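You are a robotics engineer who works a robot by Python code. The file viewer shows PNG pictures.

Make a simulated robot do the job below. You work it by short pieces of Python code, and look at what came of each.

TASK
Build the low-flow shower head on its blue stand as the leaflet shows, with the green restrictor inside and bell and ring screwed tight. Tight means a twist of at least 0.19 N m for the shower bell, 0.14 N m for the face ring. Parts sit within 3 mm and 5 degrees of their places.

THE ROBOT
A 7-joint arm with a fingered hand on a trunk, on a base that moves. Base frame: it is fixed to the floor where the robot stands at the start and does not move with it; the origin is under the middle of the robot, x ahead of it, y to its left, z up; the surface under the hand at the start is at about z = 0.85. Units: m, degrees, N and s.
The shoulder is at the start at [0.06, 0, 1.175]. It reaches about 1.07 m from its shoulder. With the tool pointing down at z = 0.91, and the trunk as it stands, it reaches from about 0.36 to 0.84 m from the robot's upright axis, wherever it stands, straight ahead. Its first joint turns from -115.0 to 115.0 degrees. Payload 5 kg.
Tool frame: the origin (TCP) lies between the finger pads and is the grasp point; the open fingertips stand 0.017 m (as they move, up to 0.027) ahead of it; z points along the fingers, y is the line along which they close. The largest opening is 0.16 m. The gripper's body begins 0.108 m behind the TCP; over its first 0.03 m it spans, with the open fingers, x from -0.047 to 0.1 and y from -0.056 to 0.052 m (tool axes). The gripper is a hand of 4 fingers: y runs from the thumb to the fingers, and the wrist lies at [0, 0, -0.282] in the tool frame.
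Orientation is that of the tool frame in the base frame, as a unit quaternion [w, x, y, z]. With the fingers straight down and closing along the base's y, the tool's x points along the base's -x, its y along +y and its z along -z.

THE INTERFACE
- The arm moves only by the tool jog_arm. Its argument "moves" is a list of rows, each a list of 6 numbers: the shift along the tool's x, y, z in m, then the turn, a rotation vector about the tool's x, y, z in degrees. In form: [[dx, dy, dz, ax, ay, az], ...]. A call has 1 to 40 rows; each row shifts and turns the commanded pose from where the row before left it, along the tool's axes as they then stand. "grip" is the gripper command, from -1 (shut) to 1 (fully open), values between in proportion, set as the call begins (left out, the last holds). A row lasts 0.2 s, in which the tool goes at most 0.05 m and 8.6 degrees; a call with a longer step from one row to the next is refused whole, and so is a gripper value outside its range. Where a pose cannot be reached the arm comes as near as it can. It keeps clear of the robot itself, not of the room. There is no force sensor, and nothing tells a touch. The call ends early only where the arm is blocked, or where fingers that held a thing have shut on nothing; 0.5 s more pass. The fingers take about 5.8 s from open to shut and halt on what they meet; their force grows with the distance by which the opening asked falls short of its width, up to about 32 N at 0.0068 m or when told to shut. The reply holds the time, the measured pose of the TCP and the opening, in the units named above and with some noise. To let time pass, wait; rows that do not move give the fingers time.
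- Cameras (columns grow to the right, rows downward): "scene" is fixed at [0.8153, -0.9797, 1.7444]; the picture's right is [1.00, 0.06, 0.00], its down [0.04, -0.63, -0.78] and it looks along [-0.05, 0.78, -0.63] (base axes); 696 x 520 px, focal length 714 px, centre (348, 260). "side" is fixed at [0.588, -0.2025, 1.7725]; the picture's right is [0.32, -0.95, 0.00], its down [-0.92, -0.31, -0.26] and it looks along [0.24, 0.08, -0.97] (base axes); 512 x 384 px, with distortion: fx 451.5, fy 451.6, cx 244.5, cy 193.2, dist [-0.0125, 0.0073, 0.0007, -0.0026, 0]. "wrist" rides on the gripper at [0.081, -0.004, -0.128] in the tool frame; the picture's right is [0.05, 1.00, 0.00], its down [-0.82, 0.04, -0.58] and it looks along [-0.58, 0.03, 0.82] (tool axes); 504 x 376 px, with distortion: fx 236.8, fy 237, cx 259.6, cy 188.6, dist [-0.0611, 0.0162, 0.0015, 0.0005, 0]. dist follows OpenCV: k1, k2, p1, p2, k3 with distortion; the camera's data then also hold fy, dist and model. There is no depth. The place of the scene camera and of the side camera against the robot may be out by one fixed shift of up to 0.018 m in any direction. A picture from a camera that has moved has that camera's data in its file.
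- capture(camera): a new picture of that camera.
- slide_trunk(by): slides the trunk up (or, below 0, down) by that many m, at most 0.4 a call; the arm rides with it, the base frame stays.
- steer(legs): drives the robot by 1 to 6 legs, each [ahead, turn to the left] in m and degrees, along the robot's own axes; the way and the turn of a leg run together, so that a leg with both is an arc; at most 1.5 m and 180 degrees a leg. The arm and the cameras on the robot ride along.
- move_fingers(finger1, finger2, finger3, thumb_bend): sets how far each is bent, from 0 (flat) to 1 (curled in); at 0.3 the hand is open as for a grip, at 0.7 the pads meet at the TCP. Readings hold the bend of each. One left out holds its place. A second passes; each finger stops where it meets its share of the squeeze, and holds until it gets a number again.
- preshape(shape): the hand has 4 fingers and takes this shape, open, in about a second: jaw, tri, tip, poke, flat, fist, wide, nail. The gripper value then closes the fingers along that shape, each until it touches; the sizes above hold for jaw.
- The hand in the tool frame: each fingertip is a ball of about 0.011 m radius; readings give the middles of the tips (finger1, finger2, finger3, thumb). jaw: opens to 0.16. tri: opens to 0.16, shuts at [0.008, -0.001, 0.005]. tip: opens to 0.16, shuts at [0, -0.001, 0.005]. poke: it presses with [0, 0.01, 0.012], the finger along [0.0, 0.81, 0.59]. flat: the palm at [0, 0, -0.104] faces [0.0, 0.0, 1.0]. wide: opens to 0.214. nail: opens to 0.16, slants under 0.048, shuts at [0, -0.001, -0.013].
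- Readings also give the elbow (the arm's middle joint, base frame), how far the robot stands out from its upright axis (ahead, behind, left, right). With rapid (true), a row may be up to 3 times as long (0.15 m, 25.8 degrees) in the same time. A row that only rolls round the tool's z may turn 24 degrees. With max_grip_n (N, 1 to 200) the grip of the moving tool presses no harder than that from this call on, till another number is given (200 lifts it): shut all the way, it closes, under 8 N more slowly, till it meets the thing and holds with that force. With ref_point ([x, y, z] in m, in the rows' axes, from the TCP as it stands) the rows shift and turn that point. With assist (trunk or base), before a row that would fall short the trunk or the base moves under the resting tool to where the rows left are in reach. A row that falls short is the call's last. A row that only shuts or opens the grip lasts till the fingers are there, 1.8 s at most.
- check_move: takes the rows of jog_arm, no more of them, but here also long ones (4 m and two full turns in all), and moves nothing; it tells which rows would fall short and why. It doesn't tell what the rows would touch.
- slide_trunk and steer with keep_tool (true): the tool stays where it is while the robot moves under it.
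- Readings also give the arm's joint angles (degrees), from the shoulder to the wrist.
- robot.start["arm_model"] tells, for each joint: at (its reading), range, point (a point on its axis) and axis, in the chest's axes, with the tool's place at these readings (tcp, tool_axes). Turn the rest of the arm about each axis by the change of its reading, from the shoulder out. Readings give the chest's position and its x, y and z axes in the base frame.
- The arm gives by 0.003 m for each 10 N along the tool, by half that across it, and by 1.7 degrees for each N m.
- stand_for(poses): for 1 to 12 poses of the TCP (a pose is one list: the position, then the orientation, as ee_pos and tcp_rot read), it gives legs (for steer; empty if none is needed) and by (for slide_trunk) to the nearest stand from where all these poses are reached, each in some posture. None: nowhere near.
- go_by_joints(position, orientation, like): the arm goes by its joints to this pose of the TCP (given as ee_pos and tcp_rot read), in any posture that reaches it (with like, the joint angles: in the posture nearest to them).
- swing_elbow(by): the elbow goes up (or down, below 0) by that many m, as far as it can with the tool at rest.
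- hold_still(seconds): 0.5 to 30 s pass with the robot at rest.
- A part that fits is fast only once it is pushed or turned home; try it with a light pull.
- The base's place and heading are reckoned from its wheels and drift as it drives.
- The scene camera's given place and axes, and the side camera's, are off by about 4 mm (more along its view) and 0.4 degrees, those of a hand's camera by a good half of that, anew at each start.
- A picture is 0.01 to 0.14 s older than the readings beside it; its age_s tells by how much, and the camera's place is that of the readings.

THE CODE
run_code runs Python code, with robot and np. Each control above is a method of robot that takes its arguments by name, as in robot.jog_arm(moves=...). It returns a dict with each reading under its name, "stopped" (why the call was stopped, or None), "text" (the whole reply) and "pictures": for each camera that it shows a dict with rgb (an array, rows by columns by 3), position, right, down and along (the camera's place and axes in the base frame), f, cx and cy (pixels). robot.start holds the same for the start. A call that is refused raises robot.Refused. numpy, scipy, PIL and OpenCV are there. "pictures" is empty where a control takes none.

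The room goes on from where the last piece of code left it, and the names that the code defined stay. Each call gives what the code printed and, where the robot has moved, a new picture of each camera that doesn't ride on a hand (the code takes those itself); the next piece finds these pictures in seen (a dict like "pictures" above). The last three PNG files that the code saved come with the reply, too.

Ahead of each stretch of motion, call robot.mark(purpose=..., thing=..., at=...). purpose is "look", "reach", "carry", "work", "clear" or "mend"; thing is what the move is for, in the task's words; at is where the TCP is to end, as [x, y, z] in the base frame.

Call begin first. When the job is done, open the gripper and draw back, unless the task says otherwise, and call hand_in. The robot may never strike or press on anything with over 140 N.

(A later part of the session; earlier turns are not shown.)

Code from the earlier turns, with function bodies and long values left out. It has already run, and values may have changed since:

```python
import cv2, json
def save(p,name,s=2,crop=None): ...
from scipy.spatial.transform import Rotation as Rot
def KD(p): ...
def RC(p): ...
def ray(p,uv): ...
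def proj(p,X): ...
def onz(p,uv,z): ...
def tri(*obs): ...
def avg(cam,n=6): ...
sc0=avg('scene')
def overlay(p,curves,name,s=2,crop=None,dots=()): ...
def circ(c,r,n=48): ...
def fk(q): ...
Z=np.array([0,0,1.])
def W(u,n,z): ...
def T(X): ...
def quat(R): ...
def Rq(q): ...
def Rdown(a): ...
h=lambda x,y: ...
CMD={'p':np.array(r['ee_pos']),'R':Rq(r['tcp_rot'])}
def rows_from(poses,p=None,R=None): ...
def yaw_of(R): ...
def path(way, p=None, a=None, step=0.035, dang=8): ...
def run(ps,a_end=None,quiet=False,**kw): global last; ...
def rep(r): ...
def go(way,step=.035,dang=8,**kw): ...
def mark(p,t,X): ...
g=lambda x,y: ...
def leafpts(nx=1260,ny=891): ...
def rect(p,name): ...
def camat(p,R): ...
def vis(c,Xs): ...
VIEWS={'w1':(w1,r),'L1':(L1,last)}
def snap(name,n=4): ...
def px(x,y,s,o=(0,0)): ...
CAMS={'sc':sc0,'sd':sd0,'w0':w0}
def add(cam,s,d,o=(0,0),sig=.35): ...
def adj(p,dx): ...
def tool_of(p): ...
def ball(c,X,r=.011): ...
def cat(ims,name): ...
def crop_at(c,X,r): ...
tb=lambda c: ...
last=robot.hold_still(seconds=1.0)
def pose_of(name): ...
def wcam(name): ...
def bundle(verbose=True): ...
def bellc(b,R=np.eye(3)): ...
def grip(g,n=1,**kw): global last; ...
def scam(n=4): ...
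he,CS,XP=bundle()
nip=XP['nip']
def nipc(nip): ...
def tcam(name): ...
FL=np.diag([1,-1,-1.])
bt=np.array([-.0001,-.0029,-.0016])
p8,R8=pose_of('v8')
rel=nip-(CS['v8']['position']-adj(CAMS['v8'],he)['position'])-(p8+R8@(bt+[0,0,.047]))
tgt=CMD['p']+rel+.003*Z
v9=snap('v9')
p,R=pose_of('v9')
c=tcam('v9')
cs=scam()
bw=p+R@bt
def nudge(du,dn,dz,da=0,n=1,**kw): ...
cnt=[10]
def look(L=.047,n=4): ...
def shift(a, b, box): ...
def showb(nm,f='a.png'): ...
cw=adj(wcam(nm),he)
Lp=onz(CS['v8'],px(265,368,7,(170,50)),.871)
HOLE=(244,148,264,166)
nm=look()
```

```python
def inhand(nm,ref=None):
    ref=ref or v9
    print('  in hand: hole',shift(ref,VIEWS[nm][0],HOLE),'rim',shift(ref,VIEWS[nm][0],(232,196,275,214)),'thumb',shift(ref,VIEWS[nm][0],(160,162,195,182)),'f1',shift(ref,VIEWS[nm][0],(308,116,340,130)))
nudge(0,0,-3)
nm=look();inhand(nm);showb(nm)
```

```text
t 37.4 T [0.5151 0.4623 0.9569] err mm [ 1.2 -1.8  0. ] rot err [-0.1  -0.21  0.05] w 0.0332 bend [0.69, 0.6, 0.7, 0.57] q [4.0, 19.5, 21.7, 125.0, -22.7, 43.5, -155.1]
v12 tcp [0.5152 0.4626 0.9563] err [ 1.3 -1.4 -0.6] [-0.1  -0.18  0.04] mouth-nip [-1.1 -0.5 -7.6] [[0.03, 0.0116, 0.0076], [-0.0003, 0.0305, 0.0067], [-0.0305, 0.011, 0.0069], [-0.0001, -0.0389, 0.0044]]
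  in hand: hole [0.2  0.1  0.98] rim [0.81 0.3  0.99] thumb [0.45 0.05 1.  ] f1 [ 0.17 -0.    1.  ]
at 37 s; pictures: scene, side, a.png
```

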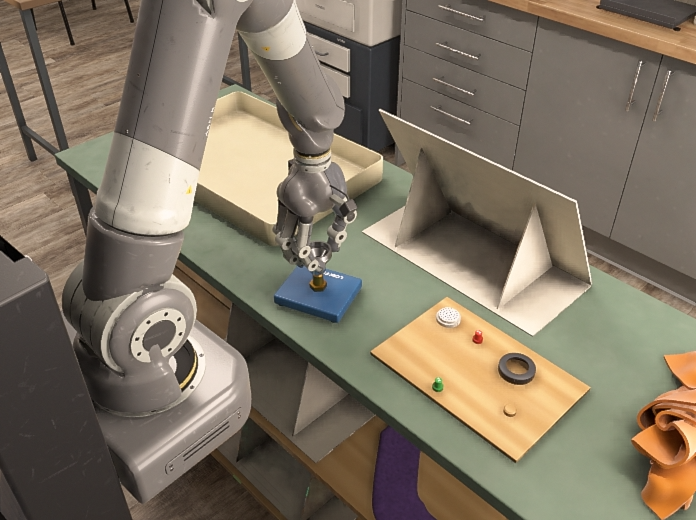

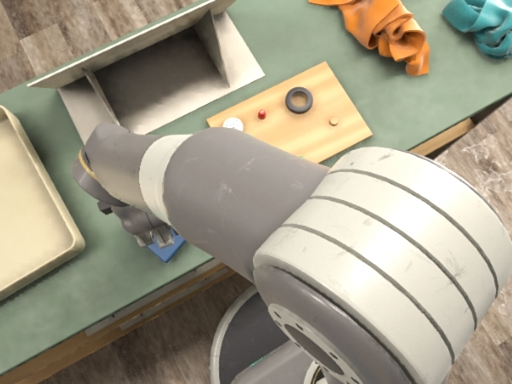

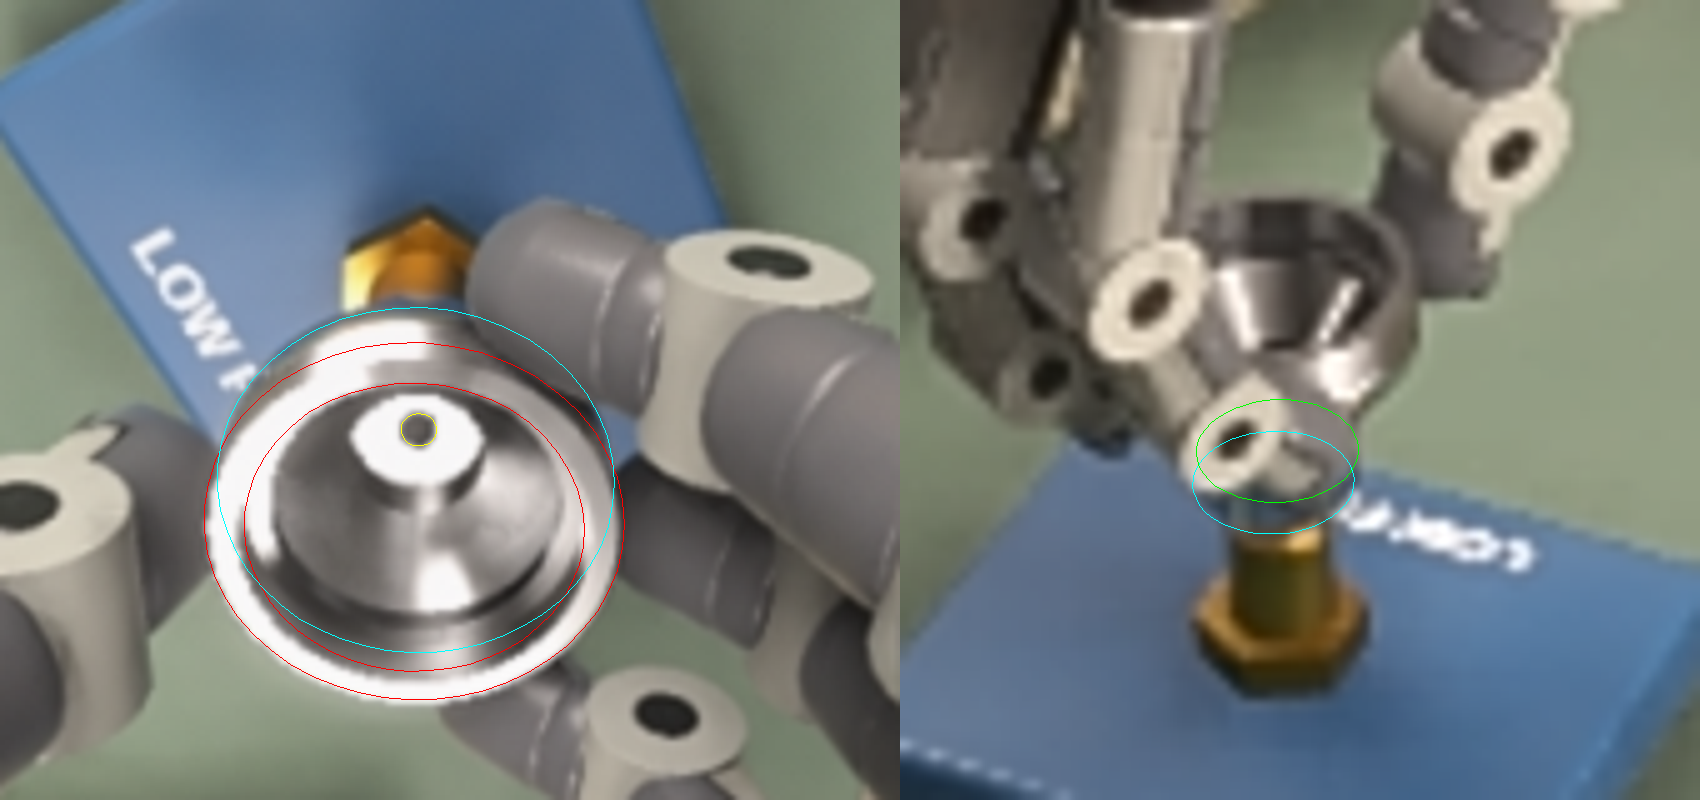

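```python
def screw(deg,dz=0,off=(0,-.0026),du=0,dn=0,rate=8.5,**kw):
    # clockwise (seen from above) by deg about the vertical through tool point off; dz mm down
    o=np.array([*off,0.]);c=CMD['p']+CMD['R']@o;n=int(np.ceil(abs(deg)/rate));ps=[]
    for i in range(1,n+1):
        R=Rdown(CMD['a']-deg*i/n);ps.append((c+W(du,dn,-dz)/1000*i/n-R@o,R))
    return run(ps,a_end=CMD['a']-deg,**kw)
def standmove(cs):
    s=[shift(sc0,cs,bx) for bx in ((268,289,284,308),(330,308,346,326),(353,275,368,290))]
    print('  stand corners',*s);return s
def fkerr():
    p,R,_=fk(last['joint angles']);C=Rot.from_euler('z',50.475,degrees=True).as_matrix()
    return np.round(1000*T(C@p+[.4829,-.4419,1.1757]-CMD['p']),1),np.round(np.degrees(Rot.from_matrix(CMD['R'].T@C@R).as_rotvec()),2)
print(fkerr())
mark('work','shower bell',W(.5165,.466,.953))
screw(85,1.2,du=.5,dn=.3,max_grip_n=9)
nm=look();inhand(nm);print(fkerr());standmove(showb(nm))
```

```text
(array([ 2. , -0.7,  0.8]), array([-0.15, -0.13,  0.02]))
t 40.0 T [0.5132 0.4674 0.9572] err mm [1.  0.3 1.5] rot err [-0.02 -0.26 -0.03] w 0.0345 bend [0.69, 0.6, 0.7, 0.56] q [-11.0, 18.7, 5.3, 124.5, -13.9, 42.5, -77.2]
v13 tcp [0.5134 0.4671 0.9567] err [1.2 0.1 1.1] [-0.1  -0.24 -0.04] mouth-nip [-0.2  1.4 -7.2] [[0.03, 0.0116, 0.0076], [-0.0002, 0.0302, 0.0064], [-0.0302, 0.0112, 0.0061], [0.0001, -0.0401, 0.0036]]
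  in hand: hole [-1.46  0.07  0.68] rim [7.65 6.95 0.39] thumb [-0.81  0.65  0.85] f1 [-0.24  0.15  0.56]
(array([1.2, 0.7, 1.7]), array([-0.1 , -0.33, -0.01]))
  stand corners [0.15 0.07 0.97] [0.19 0.09 0.94] [-0.03  0.01  1.  ]
at 40 s; pictures: scene, side, a.png
```

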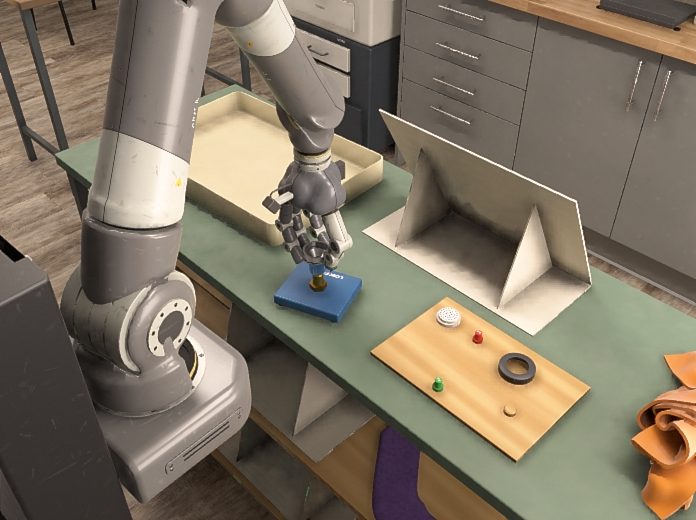

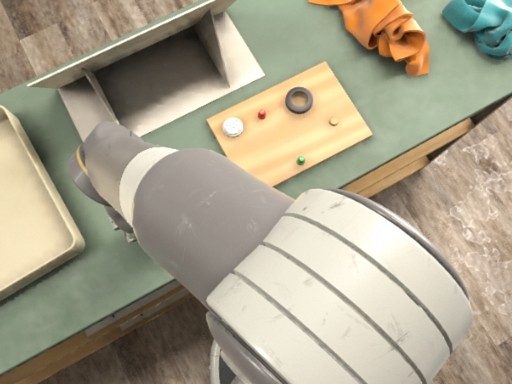

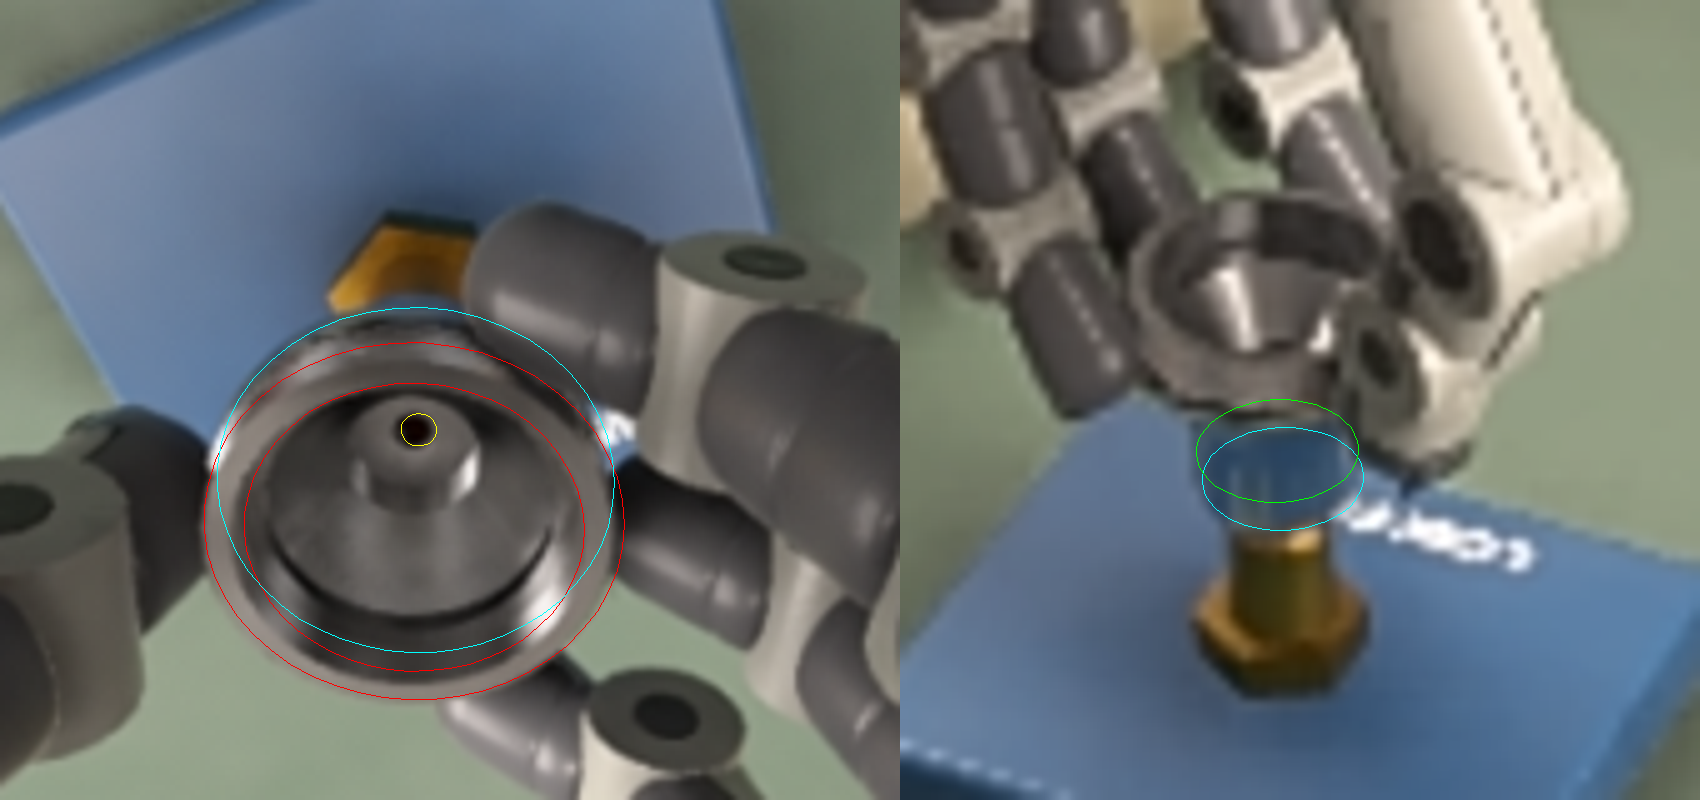

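```python
def lag(nm):
    p,R=pose_of(nm);a=np.degrees(Rot.from_matrix(CMD['R'].T@R).as_rotvec())[2];return (2*a+fkerr()[1][2])/3
SC={}
def step(deg,dz,**kw):
    screw(deg,dz,**kw);nm=look();cs=scam();SC[nm]=cs;s=standmove(cs);l=lag(nm);print('  fk',*fkerr(),'lag',round(l,3))
    moved=np.median([np.hypot(*x[:2]) for x in s])>.7
    return nm,l,moved
def strip(names,f,box=(290,232,350,298),s=7):
    cat([overlay(SC[k],[(circ(nip-.007*Z,.0145)[24:],'cyan')],None,s,box) for k in names],f)
names=[]
for i in range(4):
    nm,l,moved=step(59,.25,dn=-.7 if i==0 else 0,off=(0,-.003));names.append(nm)
    if moved or l<-.2 or last['stopped']: break
showb(nm);strip(names,'b.png')
```

```text
t 41.7 T [0.5161 0.4685 0.9555] err mm [ 2.4 -0.4  0.1] rot err [0.   0.   0.01] w 0.0349 bend [0.69, 0.6, 0.7, 0.56] q [-23.0, 19.2, -8.4, 124.0, -6.6, 43.1, -25.3]
v14 tcp [0.516  0.4686 0.9559] err [ 2.3 -0.3  0.5] [ 0.   -0.03  0.03] mouth-nip [ 1.   0.2 -8. ] [[0.0301, 0.0104, 0.0069], [-0.0002, 0.0302, 0.0046], [-0.0302, 0.0112, 0.0061], [0.0001, -0.0401, 0.0036]]
  stand corners [ 0.11 -0.02  0.98] [0.17 0.01 0.93] [-0.05  0.09  0.97]
  fk [1.2 0.8 1.3] [-0.    0.   -0.01] lag 0.014
t 43.5 T [0.5185 0.4676 0.9557] err mm [ 1.8 -1.2  0.5] rot err [-0.16 -0.02  0.17] w 0.0349 bend [0.69, 0.6, 0.7, 0.56] q [-33.7, 20.0, -20.7, 124.4, 0.0, 43.4, 27.5]
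v15 tcp [0.5188 0.4683 0.9555] err [ 2.1 -0.5  0.3] [-0.14 -0.05  0.16] mouth-nip [ 1.1 -0.1 -8.4] [[0.0295, 0.0113, 0.0066], [0.0003, 0.0308, 0.0056], [-0.0303, 0.0113, 0.0071], [-0.0002, -0.0392, 0.0042]]
  stand corners [0.12 0.06 0.97] [0.18 0.09 0.93] [-0.04  0.08  0.98]
  fk [ 1.8 -0.3  0.9] [-0.11 -0.09  0.12] lag 0.145
t 45.4 T [0.5185 0.4651 0.954 ] err mm [ 0.3 -1.1 -0.9] rot err [-0.16 -0.2   0.25] w 0.034 bend [0.69, 0.6, 0.69, 0.57] q [-47.1, 22.4, -36.1, 124.7, 9.0, 45.3, 77.6]
v16 tcp [0.5193 0.4657 0.9545] err [ 1.1 -0.5 -0.5] [-0.11 -0.17  0.3 ] mouth-nip [ 0.1 -0.4 -9.5] [[0.0295, 0.0113, 0.0066], [0.0003, 0.0308, 0.0056], [-0.0299, 0.0118, 0.0069], [-0.0002, -0.0392, 0.0042]]
  stand corners [0.2  0.05 0.97] [0.16 0.1  0.93] [-0.02  0.02  1.  ]
  fk [ 1.7 -0.1  1.4] [-0.13 -0.16  0.29] lag 0.298
t 47.1 T [0.5188 0.462  0.9546] err mm [ 2.1 -1.7 -0.1] rot err [-0.24 -0.09 -0.09] w 0.034 bend [0.69, 0.6, 0.69, 0.57] q [-59.4, 27.1, -50.5, 124.9, 19.1, 48.9, 125.8]
v17 tcp [0.5181 0.4627 0.9551] err [ 1.4 -0.9  0.4] [-0.19 -0.19 -0.13] mouth-nip [-0.  -1.  -8.9] [[0.0295, 0.0113, 0.0066], [0.0003, 0.0308, 0.0056], [-0.0299, 0.0118, 0.0069], [-0.0002, -0.0392, 0.0042]]
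  stand corners [ 0.15 -0.03  0.97] [0.12 0.09 0.93] [-0.07  0.05  0.99]
  fk [0.7 0.  1.1] [-0.24 -0.22 -0.12] lag -0.123
at 47 s; pictures: scene, side, a.png, b.png
```

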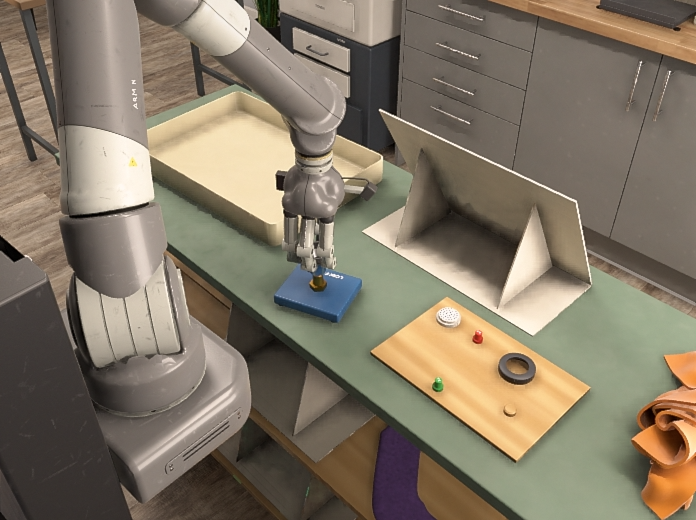

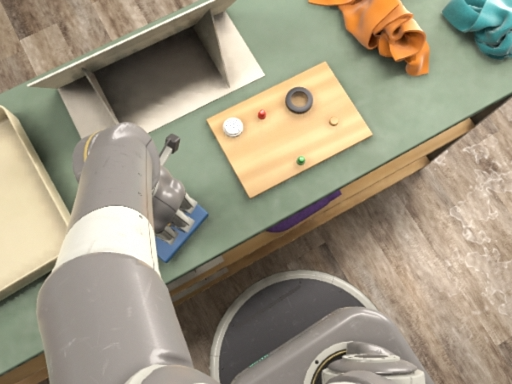

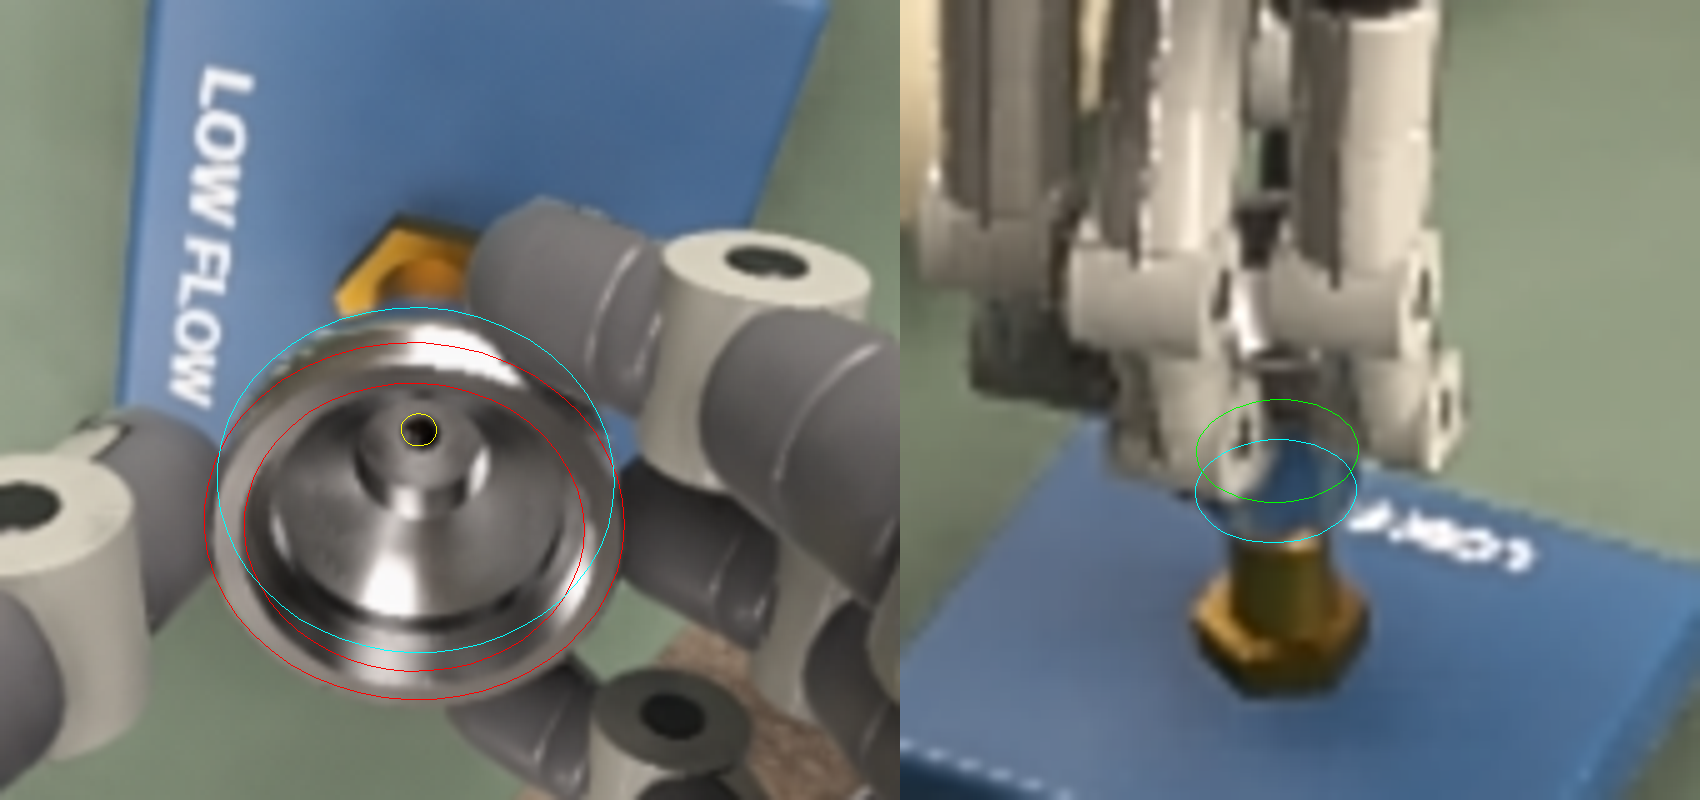

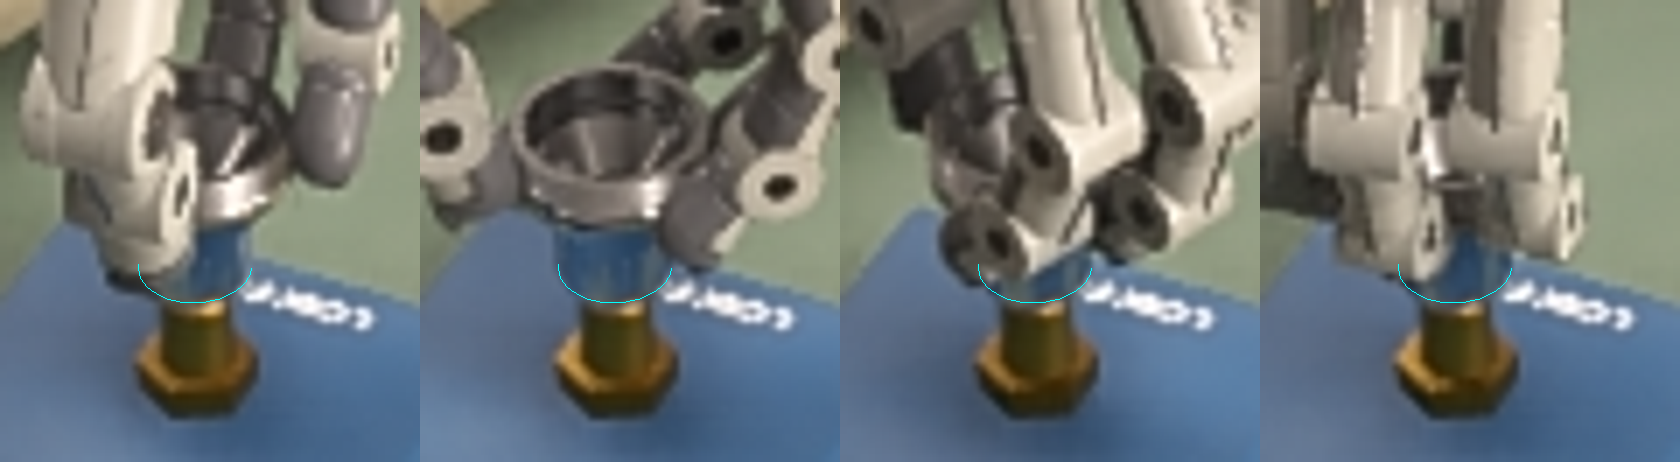

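```python
from scipy import ndimage as ndi
def edge_ellipse(p,c0,ax0,ang0=0,rng=2.5):
    G=p['rgb'].mean(2);t=np.linspace(0,2*np.pi,48,endpoint=False)
    c=np.array(c0,float);ax=np.array(ax0,float);an=np.radians(ang0)
    for it in range(3):
        Rm=np.array([[np.cos(an),-np.sin(an)],[np.sin(an),np.cos(an)]])
        P=c+np.c_[ax[0]*np.cos(t),ax[1]*np.sin(t)]@Rm.T;Nn=np.c_[np.cos(t)/ax[0],np.sin(t)/ax[1]]@Rm.T;Nn/=np.linalg.norm(Nn,axis=1)[:,None]
        s=np.linspace(-rng,rng,41);Q=P[:,None]+s[None,:,None]*Nn[:,None]
        v=ndi.map_coordinates(G,[Q[...,1],Q[...,0]],order=3);d=np.clip(np.gradient(v,axis=1),0,None)**3
        o=(d*s).sum(1)/(d.sum(1)+1e-9);E=P+o[:,None]*Nn
        (cx,cy),(a,b_),A=cv2.fitEllipse(E.astype(np.float32));c=np.array([cx,cy]);ax=np.array([a,b_])/2;an=np.radians(A)
    return np.round(c,2)
def fing(nm,th=(172,171),f1=(323,122)):
    p=VIEWS[nm][0];return edge_ellipse(p,th,(10,5),-5),edge_ellipse(p,f1,(8.3,3.3),8,2)
for k in ['v8','v9','v10','v11','v12','v13','v14','v15','v16','v17']: print(k,*fing(k))
print(last['text'])
```

```text
v8 [171.11 171.02] [323.33 121.98]
v9 [171.12 171.01] [323.33 121.99]
v10 [171.13 171.01] [323.34 121.99]
v11 [171.21 171.  ] [323.33 121.99]
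v12 [171.57 171.04] [323.49 121.98]
v13 [170.11 171.43] [322.57 122.02]
v14 [169.68 171.36] [322.1  121.94]
v15 [170.51 171.4 ] [322.59 121.99]
v16 [171.62 171.13] [322.48 121.91]
v17 [171.65 171.19] [322.88 121.99]
t: 47.1
ee_pos: [0.6946, -0.0099, 0.9546]
tcp_rot: [0.002, 0.995, -0.095, -0.001]
width: 0.034
shape: jaw
bend: [0.69, 0.6, 0.69, 0.57]
fingertips: [[0.0295, 0.0113, 0.0066], [0.0003, 0.0308, 0.0056], [-0.0299, 0.0118, 0.0069], [-0.0002, -0.0392, 0.0042]]
joint angles: [-59.4, 27.1, -50.5, 124.9, 19.1, 48.9, 125.8]
elbow: [0.4812, -0.202, 1.5066]
joints allow a turn about the tool's z of: [120.0, -360.0]
trunk travel left (down, up): [-0.784, 0.206]
robot x, y, heading: [0.4817, -0.4374, 50.7]
stands out: [0.554, 0.302, 0.345, 0.345]
chest position: [0.4828, -0.442, 1.176]
chest axes: [[0.6364, 0.7714, 0.0002], [-0.7714, 0.6364, -0.0001], [-0.0002, -0.0001, 1.0]]
at 47 s; pictures: none, as the robot has not moved
```

```python
nm,l,moved=step(42,.2,off=(0,-.0028));print(fing(nm));showb(nm);print(last['text'])
```

```text
t 48.4 T [0.5155 0.4625 0.9542] err mm [ 0.7 -0.8 -0.3] rot err [-0.1   0.05  0.13] w 0.034 bend [0.69, 0.6, 0.7, 0.57] q [-68.8, 33.8, -62.5, 125.0, 28.1, 54.5, 157.7]
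v18 tcp [0.516  0.463  0.9542] err [ 1.2 -0.3 -0.2] [-0.04  0.08  0.14] mouth-nip [ 0.  -0.1 -9.7] [[0.0295, 0.0113, 0.0066], [0.0003, 0.0308, 0.0056], [-0.03, 0.0111, 0.0056], [-0.0002, -0.0392, 0.0042]]
  stand corners [0.15 0.   0.97] [0.13 0.11 0.93] [-0.06  0.05  0.99]
  fk [ 1.5 -0.2  2. ] [-0.13  0.14  0.09] lag 0.121
(array([171.62, 171.16]), array([323.  , 121.99]))
t: 48.4
ee_pos: [0.6925, -0.0073, 0.9542]
tcp_rot: [0.001, 0.894, -0.447, 0.0]
width: 0.034
shape: jaw
bend: [0.69, 0.6, 0.7, 0.57]
fingertips: [[0.0295, 0.0113, 0.0066], [0.0003, 0.0308, 0.0056], [-0.03, 0.0111, 0.0056], [-0.0002, -0.0392, 0.0042]]
joint angles: [-68.8, 33.8, -62.5, 125.0, 28.1, 54.5, 157.7]
elbow: [0.439, -0.1784, 1.4851]
joints allow a turn about the tool's z of: [80.0, -360.0]
trunk travel left (down, up): [-0.784, 0.206]
robot x, y, heading: [0.4817, -0.4374, 50.7]
stands out: [0.559, 0.302, 0.345, 0.345]
chest position: [0.4819, -0.4432, 1.174]
chest axes: [[0.6365, 0.7713, 0.0002], [-0.7713, 0.6365, -0.0002], [-0.0003, 0.0, 1.0]]
at 48 s; pictures: scene, side, a.png
```

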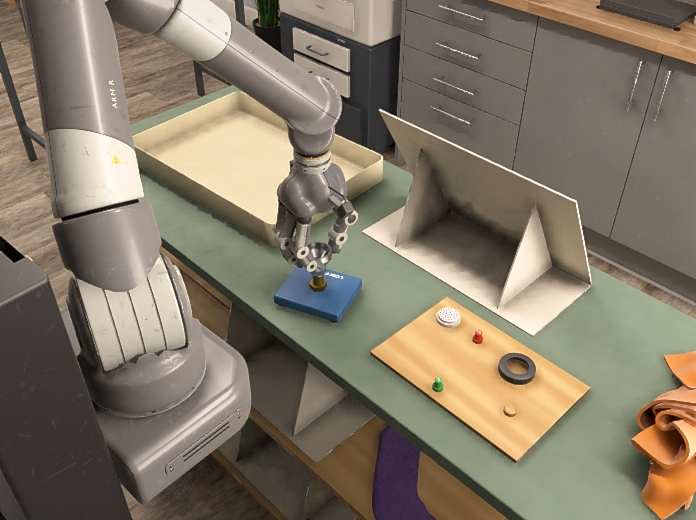

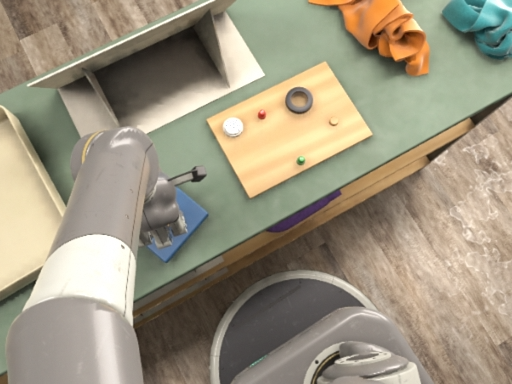

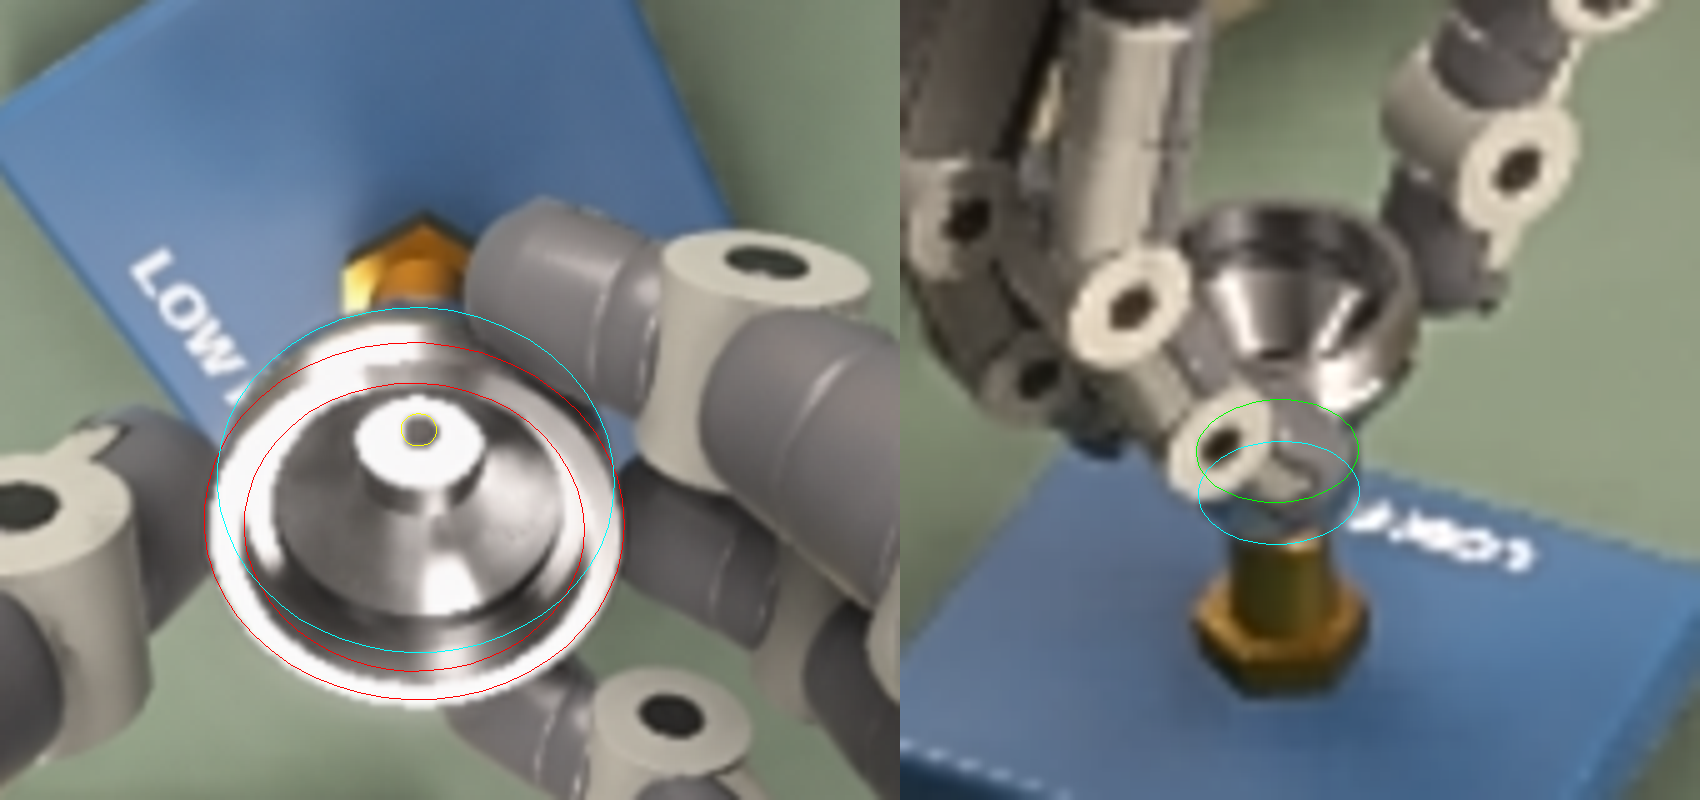

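```python
def unwind(deg,off=(0,-.0028)):
    global last
    n=int(np.ceil(deg/23.));o=np.array([*off,0.]);c=CMD['p']+CMD['R']@o
    try:
        last=robot.jog_arm(moves=[[0,0,0,0,0,-deg/n]]*n,ref_point=[float(x) for x in o])
        CMD['a']+=deg;CMD['R']=Rdown(CMD['a']);CMD['p']=c-CMD['R']@o;rep(last);print(last['stopped'])
        return True
    except robot.Refused as e:
        print('refused',e);return False
grip(-.12,1)
nm=look()
if last['width']>.062: unwind(345)
nm=look();showb(nm)
```

```text
t 49.9 T [0.5152 0.4629 0.9543] err mm [ 0.5 -0.4 -0.2] rot err [-0.21  0.1  -0.13] w 0.0717 bend [0.52, 0.52, 0.52, 0.52] q [-68.7, 33.7, -62.4, 124.9, 28.1, 54.6, 157.5]
None [[0.0302, 0.0469, 0.006], [-0.0001, 0.0461, 0.0056], [-0.0298, 0.0453, 0.0068], [-0.0001, -0.0498, 0.0036]]
v19 tcp [0.5155 0.4632 0.9553] err [ 0.7 -0.   0.9] [-0.2   0.12 -0.13] mouth-nip [-0.5  0.  -8.6] [[0.0302, 0.0469, 0.006], [-0.0001, 0.0461, 0.0056], [-0.0298, 0.0453, 0.0068], [-0.0001, -0.0498, 0.0036]]
t 53.4 T [0.5157 0.4642 0.9548] err mm [1.6 0.6 0.3] rot err [ 0.03 -0.16 -0.33] w 0.0713 bend [0.52, 0.52, 0.52, 0.52] q [-0.6, 19.2, 16.7, 125.0, -19.9, 42.7, -139.5]
None
v20 tcp [0.5157 0.4642 0.9547] err [1.6 0.6 0.3] [ 0.01 -0.18 -0.33] mouth-nip [ 0.2  1.  -9.2] [[0.0303, 0.0455, 0.0057], [-0.0001, 0.0461, 0.0056], [-0.0298, 0.0453, 0.0068], [-0.0001, -0.0498, 0.0036]]
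at 53 s; pictures: scene, side, a.png
```

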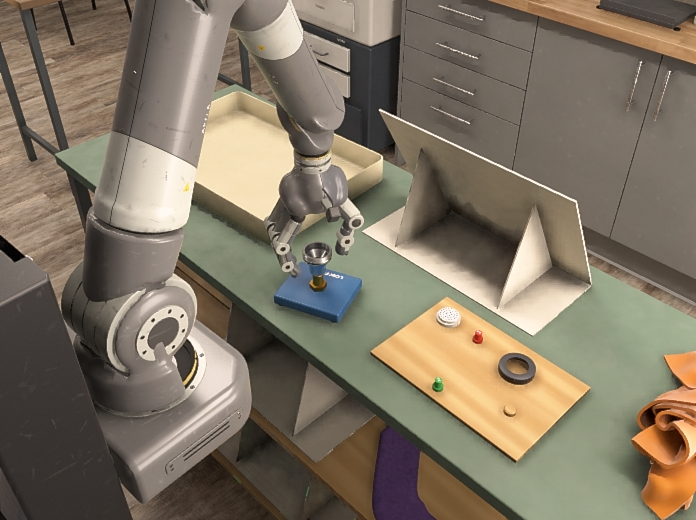

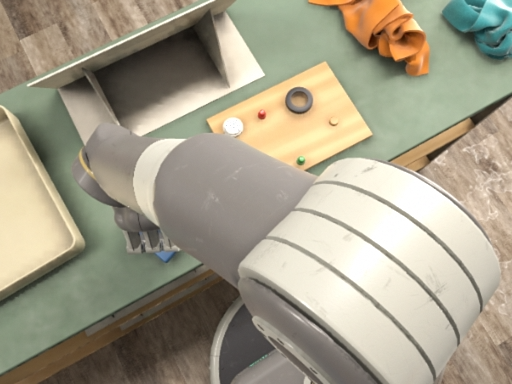

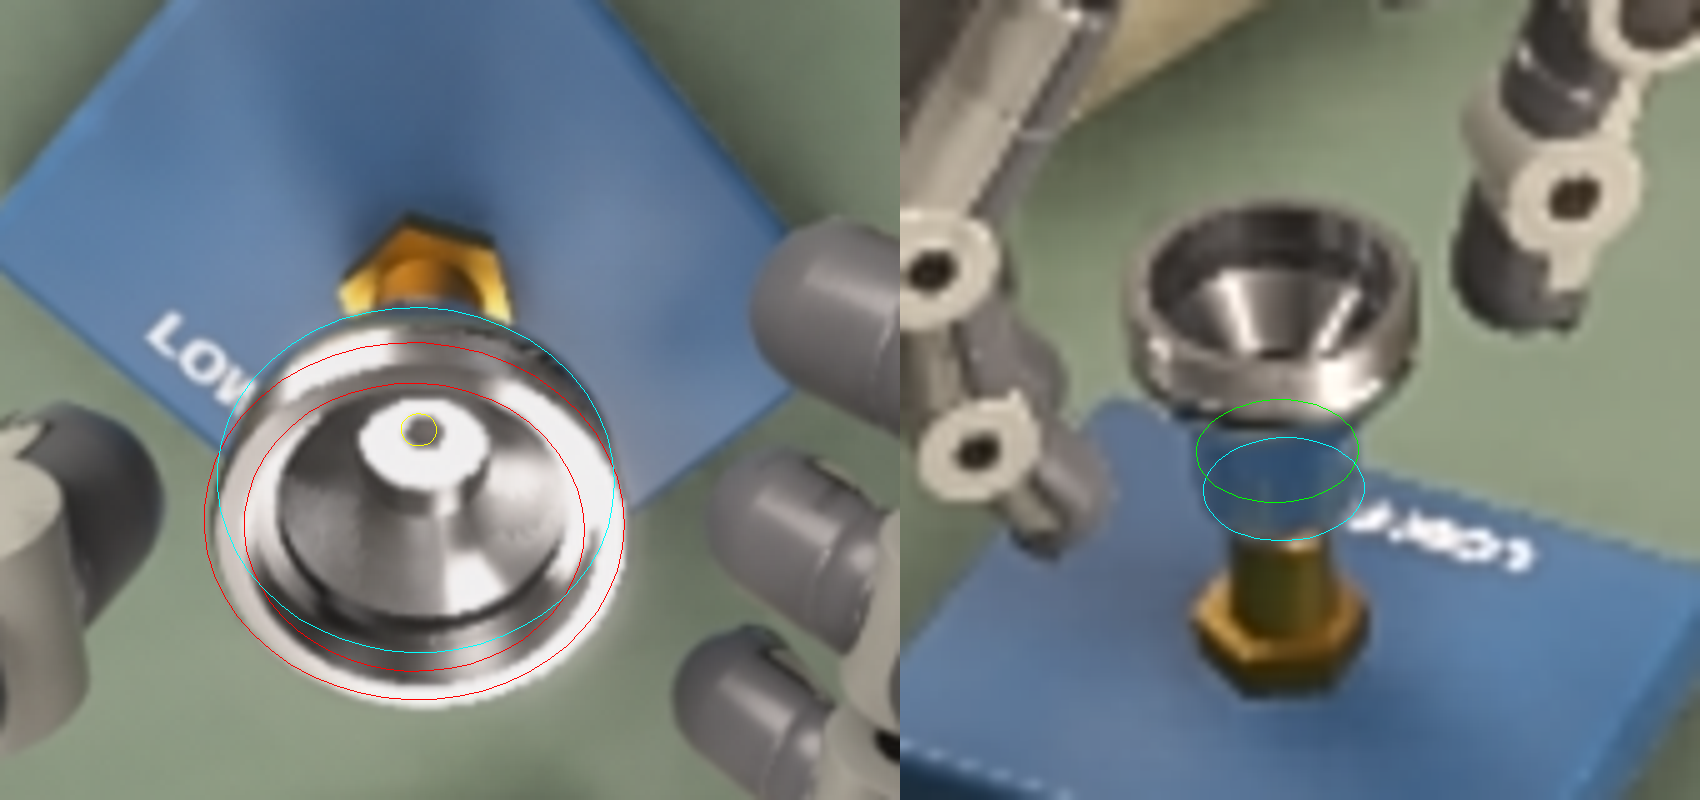

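```python
grip(-1,1,max_grip_n=9)
nm=look();F0=fing(nm);print(F0,lag(nm))
names=[];tot=0
for i in range(7):
    nm,l,moved=step(51,.27,off=(0,-.0023));names.append(nm);tot+=51
    F=fing(nm);print('  ',tot,F)
    if moved or l<-.35 or last['stopped'] or abs(F[0][1]-171.15)>.5 or abs(F[1][0]-322.8)>1.5: break
showb(nm)
```

```text
t 56.9 T [0.5157 0.4645 0.9545] err mm [1.6 1.  0. ] rot err [ 0.    0.   -0.02] w 0.0348 bend [0.68, 0.59, 0.69, 0.57] q [-0.6, 19.3, 16.6, 125.0, -19.9, 42.7, -139.1]
None [[0.03, 0.0152, 0.0069], [-0.0003, 0.0327, 0.0068], [-0.0303, 0.0119, 0.0068], [-0.0001, -0.039, 0.0049]]
v21 tcp [0.5151 0.464  0.9545] err [1.  0.5 0.1] [ 0.02 -0.08  0.03] mouth-nip [-0.2  0.8 -9.4] [[0.03, 0.0152, 0.0069], [-0.0003, 0.0327, 0.0068], [-0.0303, 0.0119, 0.0068], [-0.0001, -0.039, 0.0049]]
(array([171.78, 171.08]), array([322.46, 122.59])) 0.04077515849178093
t 58.5 T [0.515  0.4652 0.9548] err mm [2.2 0.1 0.6] rot err [ 0.04  0.16 -0.08] w 0.0349 bend [0.68, 0.6, 0.7, 0.57] q [-9.5, 19.0, 6.9, 124.6, -14.7, 42.7, -92.5]
v22 tcp [0.5153 0.4656 0.9546] err [2.5 0.6 0.4] [ 0.02  0.09 -0.05] mouth-nip [ 1.7  0.4 -9.3] [[0.0303, 0.0141, 0.0059], [-0.0007, 0.0311, 0.0065], [-0.0297, 0.0114, 0.0055], [-0.0001, -0.039, 0.0049]]
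  stand corners [0.15 0.07 0.97] [0.17 0.11 0.93] [-0.01  0.02  1.  ]
  fk [1.4 0.1 0.8] [-0.05  0.16  0.13] lag 0.008
   51 (array([172.03, 171.14]), array([324.35, 121.39]))
at 58 s; pictures: scene, side, a.png
```

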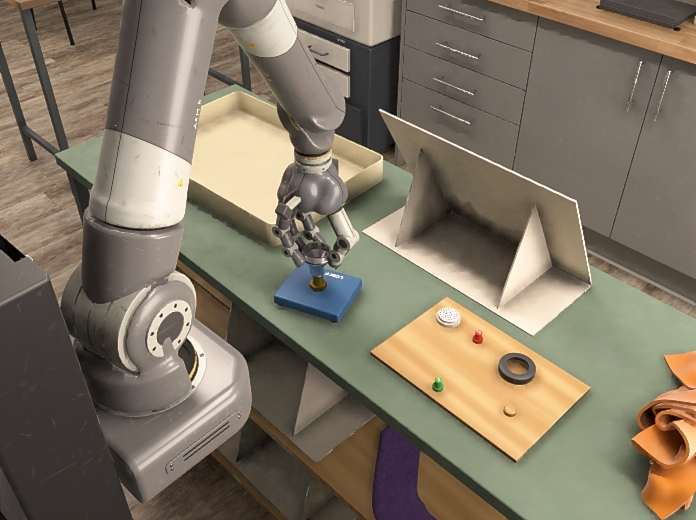

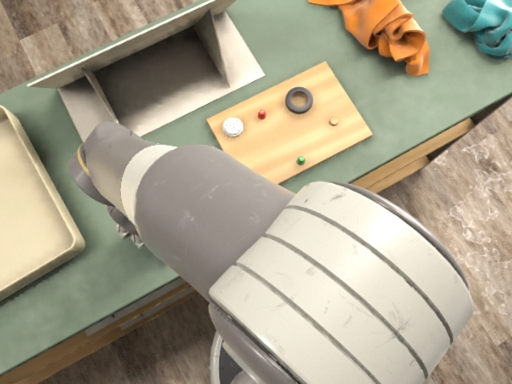

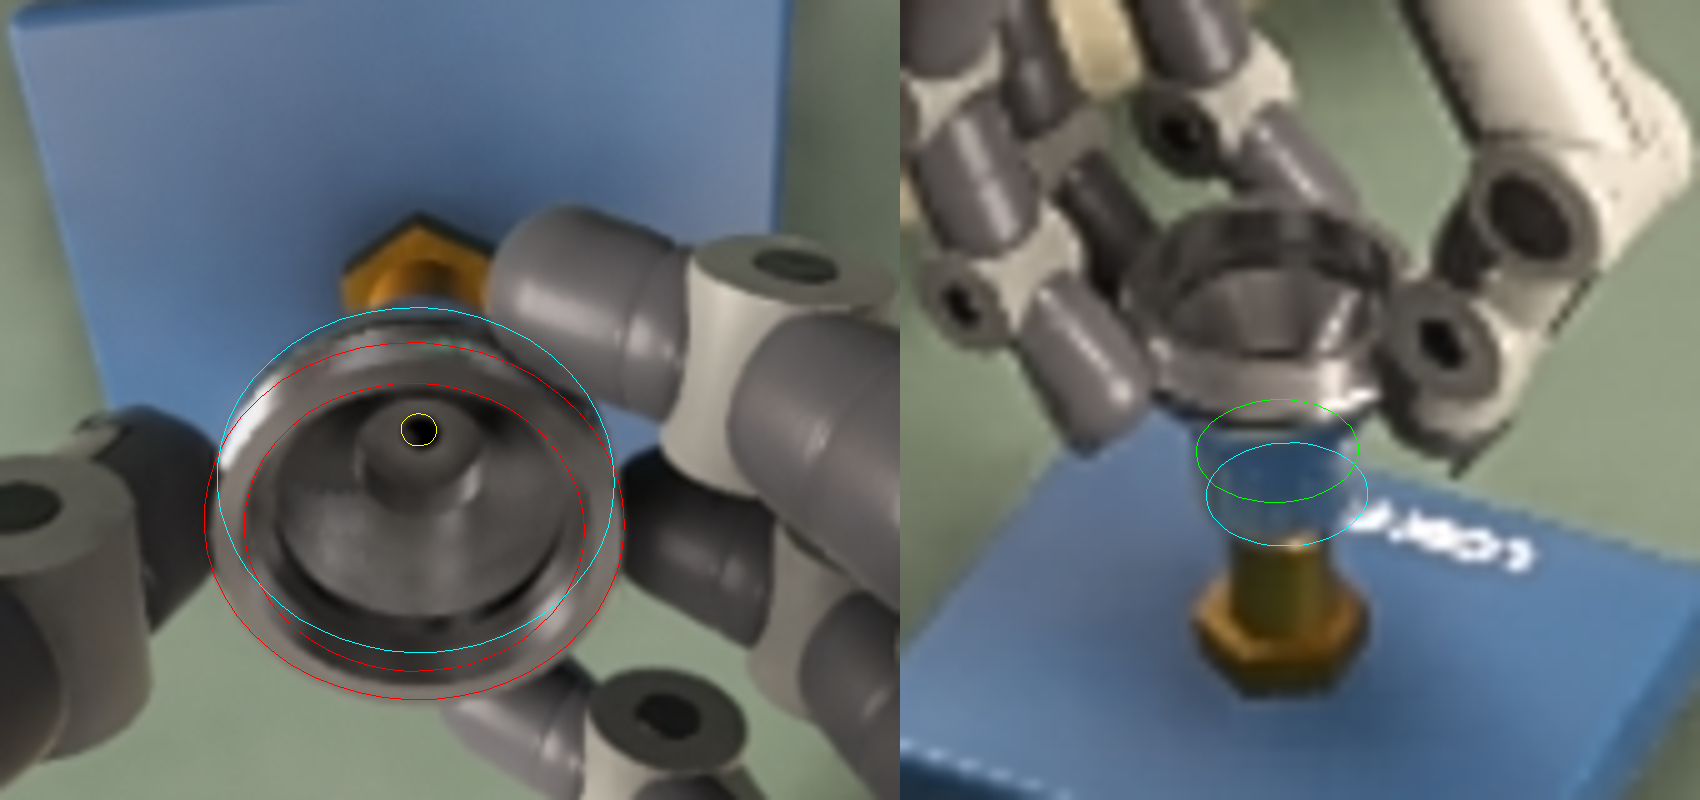

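```python
def blob(p,box,sg):
    G=p['rgb'].mean(2);D=ndi.gaussian_filter(G,(sg[1],sg[0]))-ndi.gaussian_filter(G,(sg[1]*1.6,sg[0]*1.6))
    x0,y0,x1,y1=box;i=np.unravel_index(np.argmin(D[y0:y1,x0:x1]),(y1-y0,x1-x0));return (x0+i[1],y0+i[0])
def fing(nm,tb=(160,166,182,177),fb=(316,118,342,128)):
    p=VIEWS[nm][0];return edge_ellipse(p,blob(p,tb,(6,3)),(10,5),-5),edge_ellipse(p,blob(p,fb,(5,2)),(8.3,3.3),8,2)
print(fing('v21'),fing('v22'))
for i in range(6):
    nm,l,moved=step(51,.3,off=(0,-.0023),du=-.5 if i==0 else 0);names.append(nm);tot+=51
    F=fing(nm);print('  ',tot,F)
    if moved or l<-.35 or last['stopped'] or abs(F[0][1]-171.15)>.5: break
showb(nm)
```

```text
(array([171.78, 171.08]), array([329.8 , 122.52])) (array([172.03, 171.14]), array([328.8 , 122.79]))
t 60.0 T [0.5138 0.4674 0.9538] err mm [ 1.1  0.4 -0.1] rot err [-0.01  0.11  0.02] w 0.035 bend [0.68, 0.6, 0.7, 0.57] q [-18.2, 19.1, -3.0, 124.3, -9.4, 42.7, -46.4]
v23 tcp [0.5148 0.4679 0.9536] err [ 2.1  1.  -0.3] [0.03 0.14 0.08] mouth-nip [  0.6   0.3 -10.3] [[0.0303, 0.0141, 0.0059], [-0.0007, 0.0311, 0.0065], [-0.0297, 0.0114, 0.0055], [-0.0001, -0.039, 0.0049]]
  stand corners [ 0.18 -0.01  0.97] [0.18 0.02 0.93] [-0.04  0.04  0.99]
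  fk [2.5 0.6 1. ] [0.07 0.07 0.15] lag 0.102
   102 (array([171.55, 171.15]), array([328.13, 122.61]))
t 61.5 T [0.5165 0.468  0.9535] err mm [ 2.   0.1 -0.1] rot err [-0.11  0.04  0.07] w 0.0347 bend [0.68, 0.6, 0.7, 0.57] q [-29.2, 19.7, -15.4, 124.3, -2.7, 42.9, -1.8]
v24 tcp [0.517  0.4679 0.9535] err [ 2.5 -0.  -0.1] [-0.1   0.01  0.06] mouth-nip [  0.7  -0.8 -10.4] [[0.0303, 0.0141, 0.0059], [-0.0007, 0.0311, 0.0065], [-0.0297, 0.0114, 0.0055], [-0.0001, -0.039, 0.0049]]
  stand corners [ 0.13 -0.01  0.98] [0.16 0.08 0.93] [-0.06  0.11  0.97]
  fk [1.8 0.9 1.3] [-0.07 -0.07 -0.08] lag 0.015
   153 (array([171.77, 171.18]), array([327.92, 122.57]))
t 63.0 T [0.5189 0.4668 0.9539] err mm [ 2.6 -0.2  0.6] rot err [-0.16 -0.16  0.11] w 0.0344 bend [0.68, 0.59, 0.69, 0.57] q [-38.7, 20.8, -26.2, 124.6, 3.3, 43.7, 43.4]
v25 tcp [0.5193 0.4664 0.9534] err [ 2.9 -0.7  0.1] [-0.17 -0.11  0.14] mouth-nip [  0.8  -1.5 -10.6] [[0.0303, 0.0141, 0.0059], [-0.0003, 0.0318, 0.0047], [-0.0298, 0.0118, 0.0079], [-0.0003, -0.038, 0.005]]
  stand corners [0.09 0.01 0.98] [0.13 0.08 0.93] [-0.02  0.06  0.99]
  fk [ 1.7 -0.2  1.4] [-0.1  -0.15 -0.02] lag 0.084
   204 (array([172.45, 171.2 ]), array([328.34, 122.6 ]))
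t 64.5 T [0.5184 0.4646 0.9527] err mm [ 1.6 -0.6 -0.3] rot err [-0.18  0.18  0.17] w 0.0341 bend [0.68, 0.59, 0.69, 0.57] q [-49.0, 22.9, -38.0, 125.0, 10.5, 45.0, 87.6]
v26 tcp [0.5188 0.4645 0.9529] err [ 1.9 -0.7 -0.1] [-0.17  0.15  0.13] mouth-nip [ -0.4  -0.9 -11. ] [[0.0299, 0.0153, 0.0056], [-0.0002, 0.0321, 0.0069], [-0.0298, 0.0118, 0.0079], [-0.0003, -0.038, 0.005]]
  stand corners [ 0.18 -0.02  0.97] [0.15 0.1  0.93] [-0.01  0.01  1.  ]
  fk [2.1 0.2 1.8] [-0.15  0.11  0.23] lag 0.16
   255 (array([172.56, 171.22]), array([328.29, 122.44]))
t 66.0 T [0.5175 0.462  0.9529] err mm [ 1.8 -1.6  0.2] rot err [-0.09  0.24  0.36] w 0.0345 bend [0.68, 0.59, 0.69, 0.57] q [-61.2, 28.1, -52.3, 125.1, 20.6, 48.9, 128.3]
v27 tcp [0.5173 0.4621 0.9526] err [ 1.7 -1.4 -0.1] [-0.12  0.28  0.38] mouth-nip [ -0.3  -1.2 -11.3] [[0.0299, 0.0153, 0.0056], [0.0, 0.0319, 0.0062], [-0.0306, 0.0113, 0.0067], [-0.0003, -0.038, 0.005]]
  stand corners [ 0.14 -0.03  0.97] [0.16 0.1  0.93] [-0.06  0.07  0.98]
  fk [ 1.2 -0.1  1.3] [-0.15  0.23  0.37] lag 0.376
   306 (array([172.71, 171.3 ]), array([328.77, 122.53]))
t 67.5 T [0.515  0.4645 0.9545] err mm [1.3 1.  2.1] rot err [0.03 0.25 0.09] w 0.0348 bend [0.68, 0.59, 0.7, 0.57] q [-74.2, 41.7, -70.9, 124.8, 35.1, 61.7, 160.5]
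v28 tcp [0.5152 0.4643 0.9536] err [1.6 0.8 1.3] [0.05 0.23 0.1 ] mouth-nip [ -0.    1.  -10.3] [[0.0295, 0.0153, 0.0074], [0.0, 0.0319, 0.0062], [-0.0305, 0.0109, 0.0059], [-0.0003, -0.038, 0.005]]
  stand corners [ 0.16 -0.01  0.97] [0.14 0.06 0.93] [-0.03  0.01  1.  ]
  fk [1.9 0.7 3.5] [0.04 0.31 0.21] lag 0.137
   357 (array([172.44, 171.23]), array([328.66, 122.47]))
at 67 s; pictures: scene, side, a.png
```

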